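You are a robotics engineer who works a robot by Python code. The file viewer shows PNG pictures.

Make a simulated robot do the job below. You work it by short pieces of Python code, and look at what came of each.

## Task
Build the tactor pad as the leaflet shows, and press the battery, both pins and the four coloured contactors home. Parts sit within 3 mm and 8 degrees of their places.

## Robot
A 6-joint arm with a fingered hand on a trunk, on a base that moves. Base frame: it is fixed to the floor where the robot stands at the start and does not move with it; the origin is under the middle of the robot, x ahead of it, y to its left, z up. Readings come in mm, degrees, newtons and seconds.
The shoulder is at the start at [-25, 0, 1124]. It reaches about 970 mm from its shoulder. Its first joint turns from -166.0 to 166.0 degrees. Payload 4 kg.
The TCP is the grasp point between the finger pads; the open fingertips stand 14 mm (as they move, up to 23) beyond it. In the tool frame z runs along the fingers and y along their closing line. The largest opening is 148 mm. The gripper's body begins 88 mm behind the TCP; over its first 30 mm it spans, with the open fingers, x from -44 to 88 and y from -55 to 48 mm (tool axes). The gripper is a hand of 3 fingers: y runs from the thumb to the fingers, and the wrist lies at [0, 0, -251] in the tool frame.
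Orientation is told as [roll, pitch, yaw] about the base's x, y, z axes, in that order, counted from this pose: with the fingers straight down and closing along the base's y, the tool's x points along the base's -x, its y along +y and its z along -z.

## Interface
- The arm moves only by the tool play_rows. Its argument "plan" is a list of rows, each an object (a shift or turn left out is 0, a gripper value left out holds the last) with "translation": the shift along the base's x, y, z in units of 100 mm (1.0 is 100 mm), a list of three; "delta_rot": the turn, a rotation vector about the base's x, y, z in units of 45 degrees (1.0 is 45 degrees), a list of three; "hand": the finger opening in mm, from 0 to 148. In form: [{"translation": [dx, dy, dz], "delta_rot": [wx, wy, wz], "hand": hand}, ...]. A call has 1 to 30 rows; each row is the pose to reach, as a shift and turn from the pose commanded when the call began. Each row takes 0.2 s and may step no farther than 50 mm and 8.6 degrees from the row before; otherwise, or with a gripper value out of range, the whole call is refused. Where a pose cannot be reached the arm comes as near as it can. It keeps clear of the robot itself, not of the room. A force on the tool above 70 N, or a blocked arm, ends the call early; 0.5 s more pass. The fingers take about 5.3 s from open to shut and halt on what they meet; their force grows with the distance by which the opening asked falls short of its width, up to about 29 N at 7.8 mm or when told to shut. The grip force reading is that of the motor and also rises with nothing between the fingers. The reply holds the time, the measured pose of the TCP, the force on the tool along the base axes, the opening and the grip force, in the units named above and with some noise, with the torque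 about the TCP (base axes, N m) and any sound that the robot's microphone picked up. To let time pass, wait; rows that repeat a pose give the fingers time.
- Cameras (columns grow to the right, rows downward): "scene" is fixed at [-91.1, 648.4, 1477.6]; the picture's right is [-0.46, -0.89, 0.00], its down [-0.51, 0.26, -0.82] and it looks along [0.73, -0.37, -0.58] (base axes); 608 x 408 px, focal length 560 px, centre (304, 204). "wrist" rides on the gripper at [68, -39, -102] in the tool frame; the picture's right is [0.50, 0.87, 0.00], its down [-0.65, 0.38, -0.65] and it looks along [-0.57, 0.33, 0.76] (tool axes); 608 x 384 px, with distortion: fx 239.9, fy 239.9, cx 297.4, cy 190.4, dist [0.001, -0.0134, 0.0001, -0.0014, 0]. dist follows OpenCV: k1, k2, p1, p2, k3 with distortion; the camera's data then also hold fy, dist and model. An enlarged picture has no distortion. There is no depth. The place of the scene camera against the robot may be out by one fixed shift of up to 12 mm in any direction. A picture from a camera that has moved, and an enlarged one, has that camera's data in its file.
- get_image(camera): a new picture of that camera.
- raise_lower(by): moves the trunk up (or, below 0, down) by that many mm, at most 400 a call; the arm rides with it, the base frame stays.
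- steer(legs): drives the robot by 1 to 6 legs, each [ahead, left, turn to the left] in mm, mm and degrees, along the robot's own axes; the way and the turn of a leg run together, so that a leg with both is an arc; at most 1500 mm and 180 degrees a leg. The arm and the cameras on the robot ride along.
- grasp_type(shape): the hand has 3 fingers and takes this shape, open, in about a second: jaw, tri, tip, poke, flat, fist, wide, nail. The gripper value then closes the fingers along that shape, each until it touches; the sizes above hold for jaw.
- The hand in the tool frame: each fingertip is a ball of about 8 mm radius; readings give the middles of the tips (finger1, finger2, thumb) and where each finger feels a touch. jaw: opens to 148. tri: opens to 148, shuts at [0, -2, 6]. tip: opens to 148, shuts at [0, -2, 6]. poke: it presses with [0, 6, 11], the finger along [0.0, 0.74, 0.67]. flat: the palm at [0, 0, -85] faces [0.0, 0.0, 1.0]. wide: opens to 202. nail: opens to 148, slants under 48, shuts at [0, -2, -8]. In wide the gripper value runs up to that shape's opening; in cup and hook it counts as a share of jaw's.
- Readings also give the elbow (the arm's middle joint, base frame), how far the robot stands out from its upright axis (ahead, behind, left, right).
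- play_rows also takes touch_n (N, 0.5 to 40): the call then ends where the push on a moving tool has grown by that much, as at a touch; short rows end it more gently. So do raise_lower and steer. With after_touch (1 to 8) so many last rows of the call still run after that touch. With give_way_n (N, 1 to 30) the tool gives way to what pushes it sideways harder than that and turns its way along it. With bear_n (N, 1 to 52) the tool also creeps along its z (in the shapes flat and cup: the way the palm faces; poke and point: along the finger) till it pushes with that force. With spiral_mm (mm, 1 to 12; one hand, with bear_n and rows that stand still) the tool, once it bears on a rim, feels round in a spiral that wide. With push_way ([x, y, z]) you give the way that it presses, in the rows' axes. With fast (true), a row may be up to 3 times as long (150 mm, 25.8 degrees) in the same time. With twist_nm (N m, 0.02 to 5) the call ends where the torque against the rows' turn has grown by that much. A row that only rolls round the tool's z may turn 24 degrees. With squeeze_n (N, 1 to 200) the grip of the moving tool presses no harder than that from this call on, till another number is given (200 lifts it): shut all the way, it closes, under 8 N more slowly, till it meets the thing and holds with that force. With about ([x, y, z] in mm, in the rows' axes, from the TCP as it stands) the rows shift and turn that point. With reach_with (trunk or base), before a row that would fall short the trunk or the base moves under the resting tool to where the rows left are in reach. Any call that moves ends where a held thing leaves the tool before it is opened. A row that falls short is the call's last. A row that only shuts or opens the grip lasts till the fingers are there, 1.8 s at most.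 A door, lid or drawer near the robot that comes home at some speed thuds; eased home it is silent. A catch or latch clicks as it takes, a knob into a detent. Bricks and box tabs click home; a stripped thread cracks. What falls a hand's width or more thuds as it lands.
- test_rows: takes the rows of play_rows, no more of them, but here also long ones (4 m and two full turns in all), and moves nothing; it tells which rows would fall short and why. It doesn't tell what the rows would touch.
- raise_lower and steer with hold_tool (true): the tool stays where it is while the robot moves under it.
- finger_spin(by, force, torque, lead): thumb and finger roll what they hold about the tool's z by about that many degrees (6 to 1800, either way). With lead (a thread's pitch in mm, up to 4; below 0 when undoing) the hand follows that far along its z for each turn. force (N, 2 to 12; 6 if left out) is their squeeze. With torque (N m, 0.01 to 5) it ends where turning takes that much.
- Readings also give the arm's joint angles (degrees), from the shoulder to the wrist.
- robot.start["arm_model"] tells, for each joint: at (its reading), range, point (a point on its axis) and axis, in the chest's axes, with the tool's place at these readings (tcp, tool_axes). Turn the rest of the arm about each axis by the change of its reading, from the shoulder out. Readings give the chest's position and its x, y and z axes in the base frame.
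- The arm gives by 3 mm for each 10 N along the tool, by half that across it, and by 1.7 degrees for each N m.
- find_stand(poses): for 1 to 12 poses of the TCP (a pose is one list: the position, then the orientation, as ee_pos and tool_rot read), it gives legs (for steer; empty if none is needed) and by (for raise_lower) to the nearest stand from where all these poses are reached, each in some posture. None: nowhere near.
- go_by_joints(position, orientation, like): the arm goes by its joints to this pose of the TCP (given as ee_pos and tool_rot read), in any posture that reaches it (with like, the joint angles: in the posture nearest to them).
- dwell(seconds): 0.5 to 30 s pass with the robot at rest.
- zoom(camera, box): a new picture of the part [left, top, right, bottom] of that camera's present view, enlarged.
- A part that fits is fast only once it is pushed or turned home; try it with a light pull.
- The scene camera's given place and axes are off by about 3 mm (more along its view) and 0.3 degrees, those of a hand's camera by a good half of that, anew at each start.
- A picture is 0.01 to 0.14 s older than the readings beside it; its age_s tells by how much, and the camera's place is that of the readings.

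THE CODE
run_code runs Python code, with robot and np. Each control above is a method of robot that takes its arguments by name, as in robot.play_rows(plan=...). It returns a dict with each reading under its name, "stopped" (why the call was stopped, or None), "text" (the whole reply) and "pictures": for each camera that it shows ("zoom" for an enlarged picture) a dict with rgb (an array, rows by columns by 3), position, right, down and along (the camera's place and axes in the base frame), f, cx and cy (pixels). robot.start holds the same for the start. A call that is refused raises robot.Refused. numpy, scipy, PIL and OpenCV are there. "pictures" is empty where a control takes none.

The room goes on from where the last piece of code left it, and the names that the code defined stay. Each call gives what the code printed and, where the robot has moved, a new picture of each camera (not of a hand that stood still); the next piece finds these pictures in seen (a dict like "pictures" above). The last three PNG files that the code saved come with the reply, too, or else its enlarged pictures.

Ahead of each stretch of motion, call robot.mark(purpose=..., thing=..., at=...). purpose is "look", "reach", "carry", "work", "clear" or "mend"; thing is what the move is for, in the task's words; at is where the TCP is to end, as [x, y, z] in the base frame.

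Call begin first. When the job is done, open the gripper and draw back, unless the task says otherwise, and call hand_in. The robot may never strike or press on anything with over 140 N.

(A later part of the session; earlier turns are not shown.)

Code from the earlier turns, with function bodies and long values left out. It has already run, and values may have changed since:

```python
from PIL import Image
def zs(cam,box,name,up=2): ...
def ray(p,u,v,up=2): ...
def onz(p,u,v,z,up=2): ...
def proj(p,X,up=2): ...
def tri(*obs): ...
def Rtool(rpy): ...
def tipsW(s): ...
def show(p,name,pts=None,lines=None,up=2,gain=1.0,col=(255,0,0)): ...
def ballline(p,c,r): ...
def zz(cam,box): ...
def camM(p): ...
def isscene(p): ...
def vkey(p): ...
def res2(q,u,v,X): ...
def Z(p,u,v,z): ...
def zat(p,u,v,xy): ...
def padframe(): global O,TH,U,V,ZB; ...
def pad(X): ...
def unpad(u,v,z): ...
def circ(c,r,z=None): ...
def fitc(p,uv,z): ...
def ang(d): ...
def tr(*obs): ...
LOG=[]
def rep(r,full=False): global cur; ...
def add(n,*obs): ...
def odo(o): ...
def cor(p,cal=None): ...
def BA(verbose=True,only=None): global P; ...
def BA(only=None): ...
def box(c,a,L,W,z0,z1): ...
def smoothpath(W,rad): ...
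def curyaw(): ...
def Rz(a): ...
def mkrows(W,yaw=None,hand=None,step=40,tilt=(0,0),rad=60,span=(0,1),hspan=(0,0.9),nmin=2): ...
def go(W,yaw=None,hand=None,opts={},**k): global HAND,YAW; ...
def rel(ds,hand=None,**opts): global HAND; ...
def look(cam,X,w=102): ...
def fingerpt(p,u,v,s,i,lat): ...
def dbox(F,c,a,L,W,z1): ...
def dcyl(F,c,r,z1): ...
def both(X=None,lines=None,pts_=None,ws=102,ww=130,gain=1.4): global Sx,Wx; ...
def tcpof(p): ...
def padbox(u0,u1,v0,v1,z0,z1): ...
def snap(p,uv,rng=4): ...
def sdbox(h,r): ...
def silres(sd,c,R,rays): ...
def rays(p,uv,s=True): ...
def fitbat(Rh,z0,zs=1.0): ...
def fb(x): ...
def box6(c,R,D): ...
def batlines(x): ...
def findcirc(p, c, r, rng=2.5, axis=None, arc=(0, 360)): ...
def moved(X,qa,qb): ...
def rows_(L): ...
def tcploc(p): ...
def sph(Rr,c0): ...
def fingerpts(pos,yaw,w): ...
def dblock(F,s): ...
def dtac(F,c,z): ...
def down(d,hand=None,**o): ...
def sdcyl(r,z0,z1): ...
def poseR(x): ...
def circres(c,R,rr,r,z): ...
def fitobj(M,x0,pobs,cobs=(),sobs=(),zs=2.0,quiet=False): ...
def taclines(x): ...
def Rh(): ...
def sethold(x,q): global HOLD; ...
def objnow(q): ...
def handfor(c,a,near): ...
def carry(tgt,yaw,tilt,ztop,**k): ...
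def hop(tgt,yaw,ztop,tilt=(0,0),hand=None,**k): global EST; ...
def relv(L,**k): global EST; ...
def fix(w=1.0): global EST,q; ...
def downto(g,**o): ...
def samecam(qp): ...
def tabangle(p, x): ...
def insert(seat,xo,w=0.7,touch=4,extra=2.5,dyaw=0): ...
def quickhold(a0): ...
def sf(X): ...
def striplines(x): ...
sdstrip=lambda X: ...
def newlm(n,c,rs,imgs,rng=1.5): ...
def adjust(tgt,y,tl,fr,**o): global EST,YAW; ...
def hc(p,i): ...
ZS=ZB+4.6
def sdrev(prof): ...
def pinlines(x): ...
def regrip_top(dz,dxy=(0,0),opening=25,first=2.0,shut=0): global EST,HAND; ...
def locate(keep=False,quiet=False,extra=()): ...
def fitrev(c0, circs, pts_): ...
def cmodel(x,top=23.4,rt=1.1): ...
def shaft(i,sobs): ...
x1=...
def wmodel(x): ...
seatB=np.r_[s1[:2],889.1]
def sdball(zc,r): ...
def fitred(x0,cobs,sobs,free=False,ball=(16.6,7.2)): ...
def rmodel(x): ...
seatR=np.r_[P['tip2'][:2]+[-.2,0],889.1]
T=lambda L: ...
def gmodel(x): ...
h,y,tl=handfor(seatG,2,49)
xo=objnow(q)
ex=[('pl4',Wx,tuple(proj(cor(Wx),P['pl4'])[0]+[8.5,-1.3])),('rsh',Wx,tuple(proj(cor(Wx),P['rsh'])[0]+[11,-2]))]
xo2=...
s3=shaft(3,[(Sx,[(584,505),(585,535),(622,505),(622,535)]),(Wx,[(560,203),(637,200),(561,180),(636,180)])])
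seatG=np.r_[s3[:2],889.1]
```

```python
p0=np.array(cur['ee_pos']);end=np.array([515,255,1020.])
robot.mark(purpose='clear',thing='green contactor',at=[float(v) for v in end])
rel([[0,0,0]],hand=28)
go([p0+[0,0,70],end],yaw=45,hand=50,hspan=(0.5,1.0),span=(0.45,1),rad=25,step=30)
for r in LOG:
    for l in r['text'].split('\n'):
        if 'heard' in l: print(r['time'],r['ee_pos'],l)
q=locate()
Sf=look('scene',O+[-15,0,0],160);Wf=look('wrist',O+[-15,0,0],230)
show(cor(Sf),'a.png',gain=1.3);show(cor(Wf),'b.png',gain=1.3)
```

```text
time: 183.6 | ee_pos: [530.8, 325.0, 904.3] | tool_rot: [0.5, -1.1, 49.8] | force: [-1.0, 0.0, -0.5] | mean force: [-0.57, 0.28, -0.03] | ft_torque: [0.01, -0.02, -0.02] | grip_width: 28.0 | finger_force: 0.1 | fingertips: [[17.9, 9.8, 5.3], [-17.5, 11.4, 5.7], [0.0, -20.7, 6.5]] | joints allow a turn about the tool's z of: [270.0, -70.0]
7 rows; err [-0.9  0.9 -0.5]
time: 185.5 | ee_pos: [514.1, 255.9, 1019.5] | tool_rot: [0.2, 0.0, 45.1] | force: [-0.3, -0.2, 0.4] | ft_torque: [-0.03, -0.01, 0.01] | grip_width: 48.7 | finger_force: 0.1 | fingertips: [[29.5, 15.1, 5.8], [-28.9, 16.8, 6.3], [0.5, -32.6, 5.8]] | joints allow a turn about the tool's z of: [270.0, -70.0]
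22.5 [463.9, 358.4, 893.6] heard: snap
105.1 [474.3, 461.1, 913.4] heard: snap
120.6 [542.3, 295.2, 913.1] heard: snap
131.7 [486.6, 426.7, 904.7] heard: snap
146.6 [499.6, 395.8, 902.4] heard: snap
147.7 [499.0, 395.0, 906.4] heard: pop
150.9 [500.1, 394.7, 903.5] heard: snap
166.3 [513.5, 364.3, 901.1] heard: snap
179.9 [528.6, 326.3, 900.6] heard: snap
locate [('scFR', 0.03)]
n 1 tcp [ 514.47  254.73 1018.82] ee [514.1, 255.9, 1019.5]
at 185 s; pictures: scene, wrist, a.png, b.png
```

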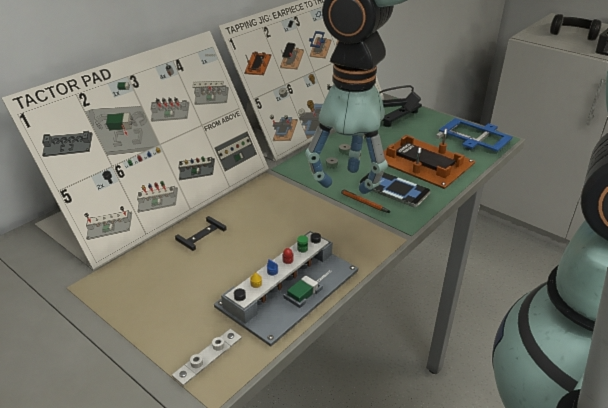

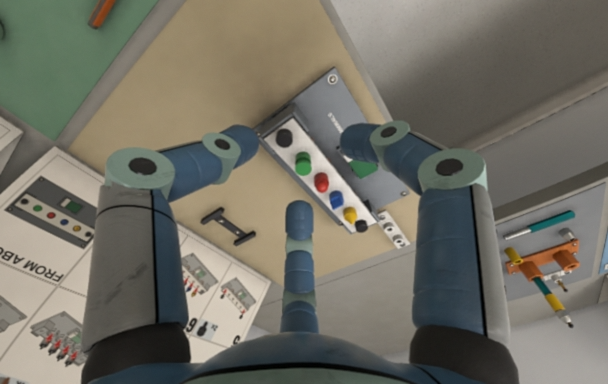

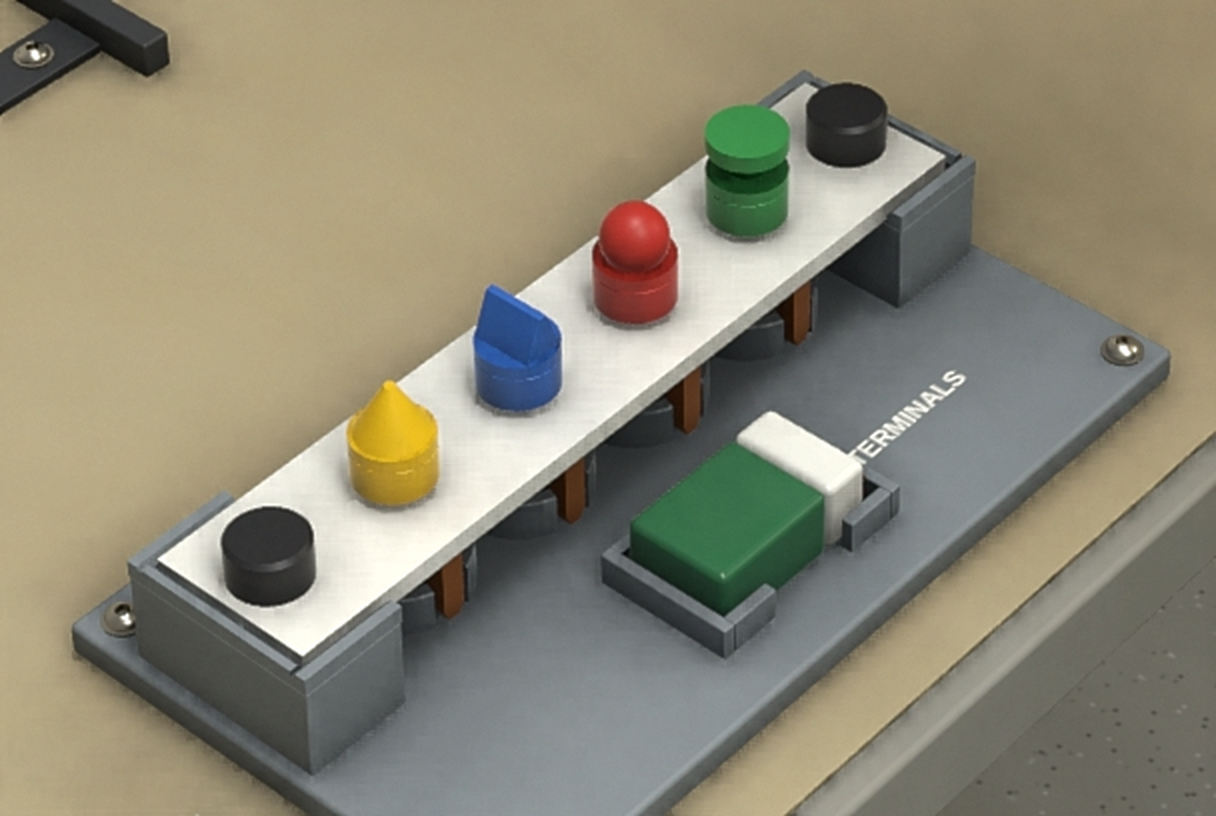

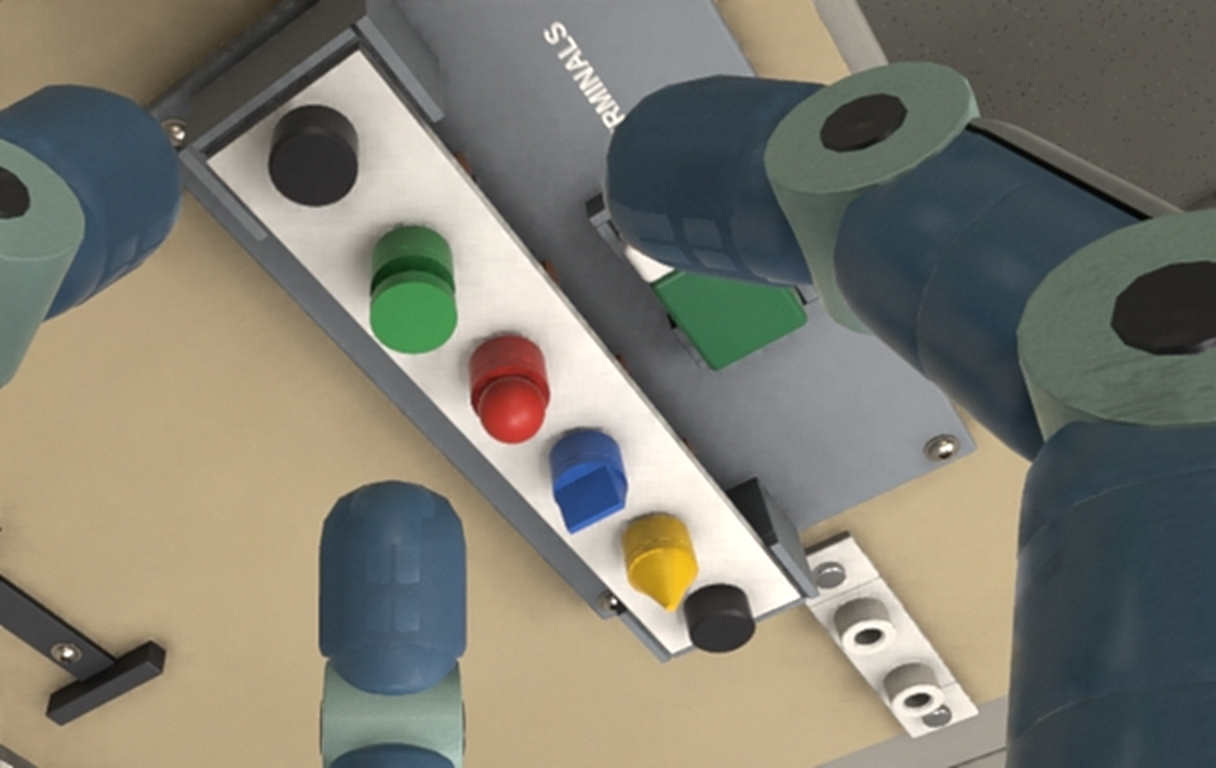

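```python
I=[np.r_[P['ring%d'%i][:2],889.1,0,0,TH] for i in range(4)]
Sf=look('scene',O+[0,0,12],120)
show(cor(Sf),'a.png',lines=cmodel(I[0])+wmodel(I[1])+rmodel(I[2])[:2]+gmodel(I[3])+[circ(np.r_[P[k][:2],zz_],8.9) for k in ('holeL','holeR') for zz_ in (ZS,897.3)],gain=1.3)
a=robot.start['pictures']['scene']['rgb'];b=robot.get_image(camera='scene')['pictures']['scene']['rgb']
im=Image.fromarray(np.vstack([a[70:400,50:560],b[70:400,50:560]]));im.resize((im.width*2,im.height*2),Image.LANCZOS).save('b.png')
print([np.round(np.linalg.norm(s[:2]-i[:2]),2) for s,i in zip((x1,seatB,seatR,seatG),I)])
```

```text
[np.float64(0.71), np.float64(0.58), np.float64(0.26), np.float64(1.21)]
at 185 s; pictures: a.png, b.png
```

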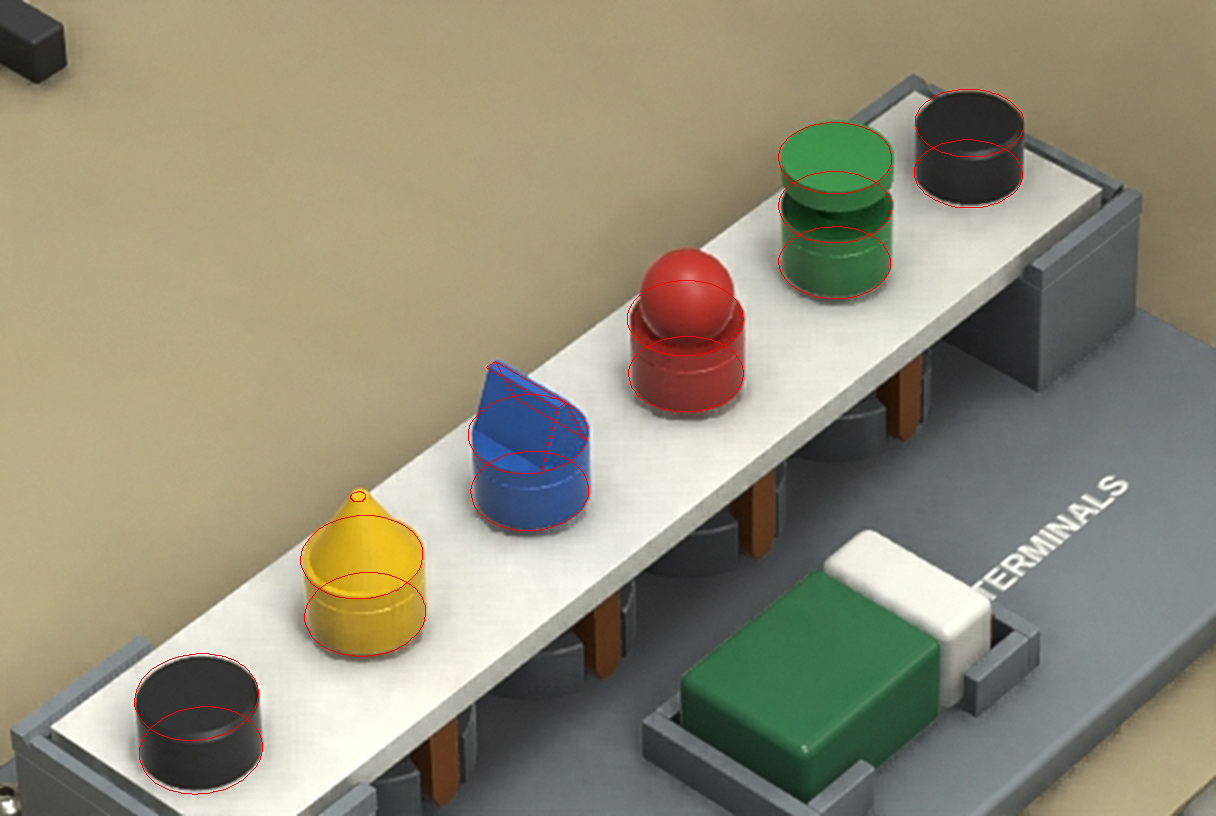

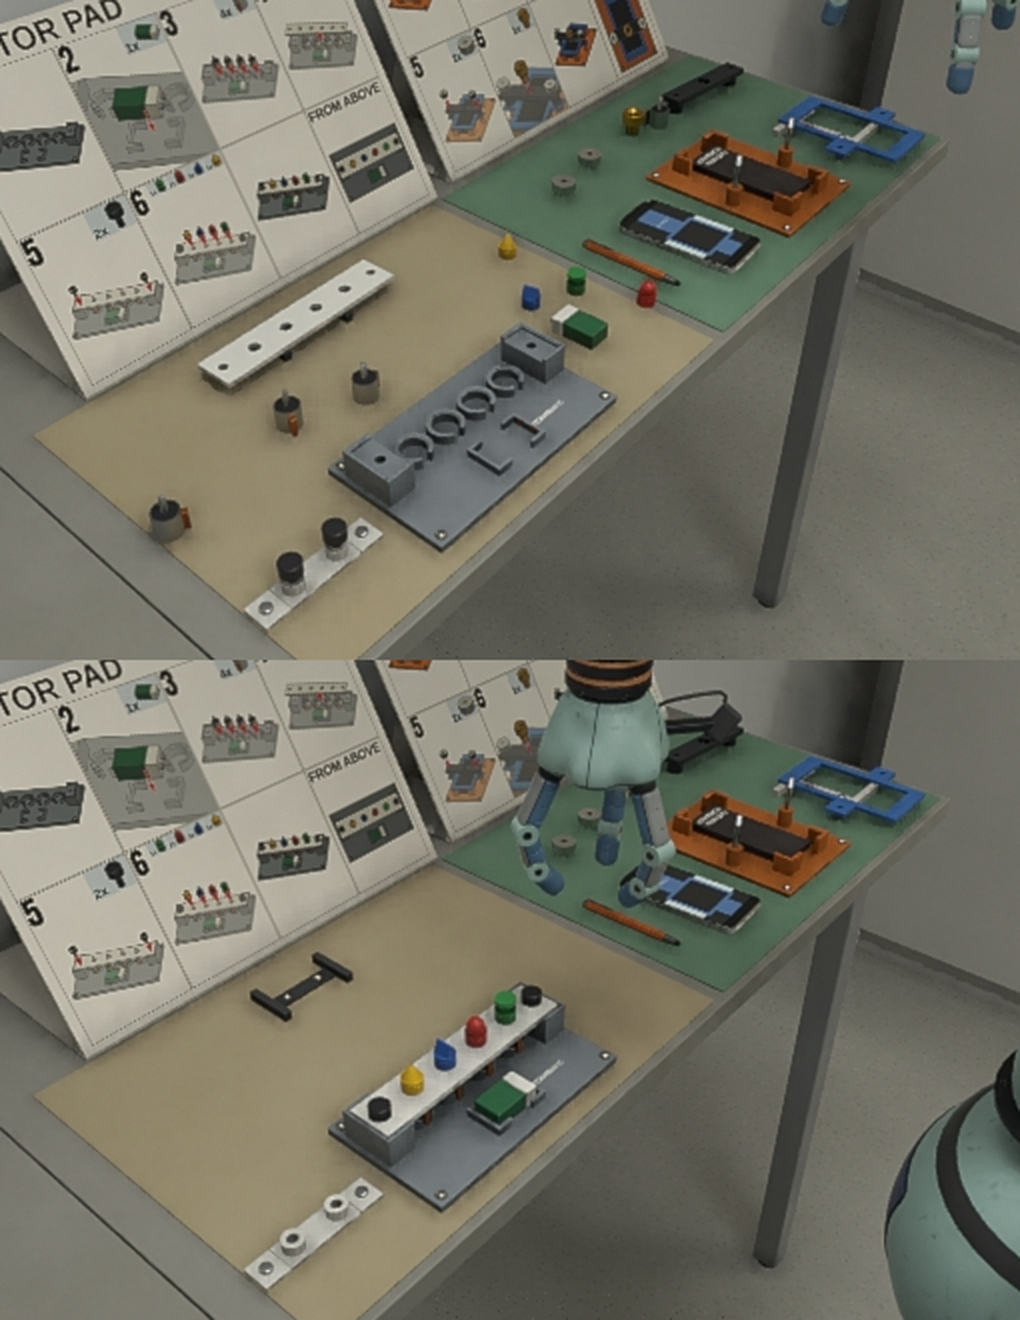

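Request:
hand_in()

```text
Handed in.
```

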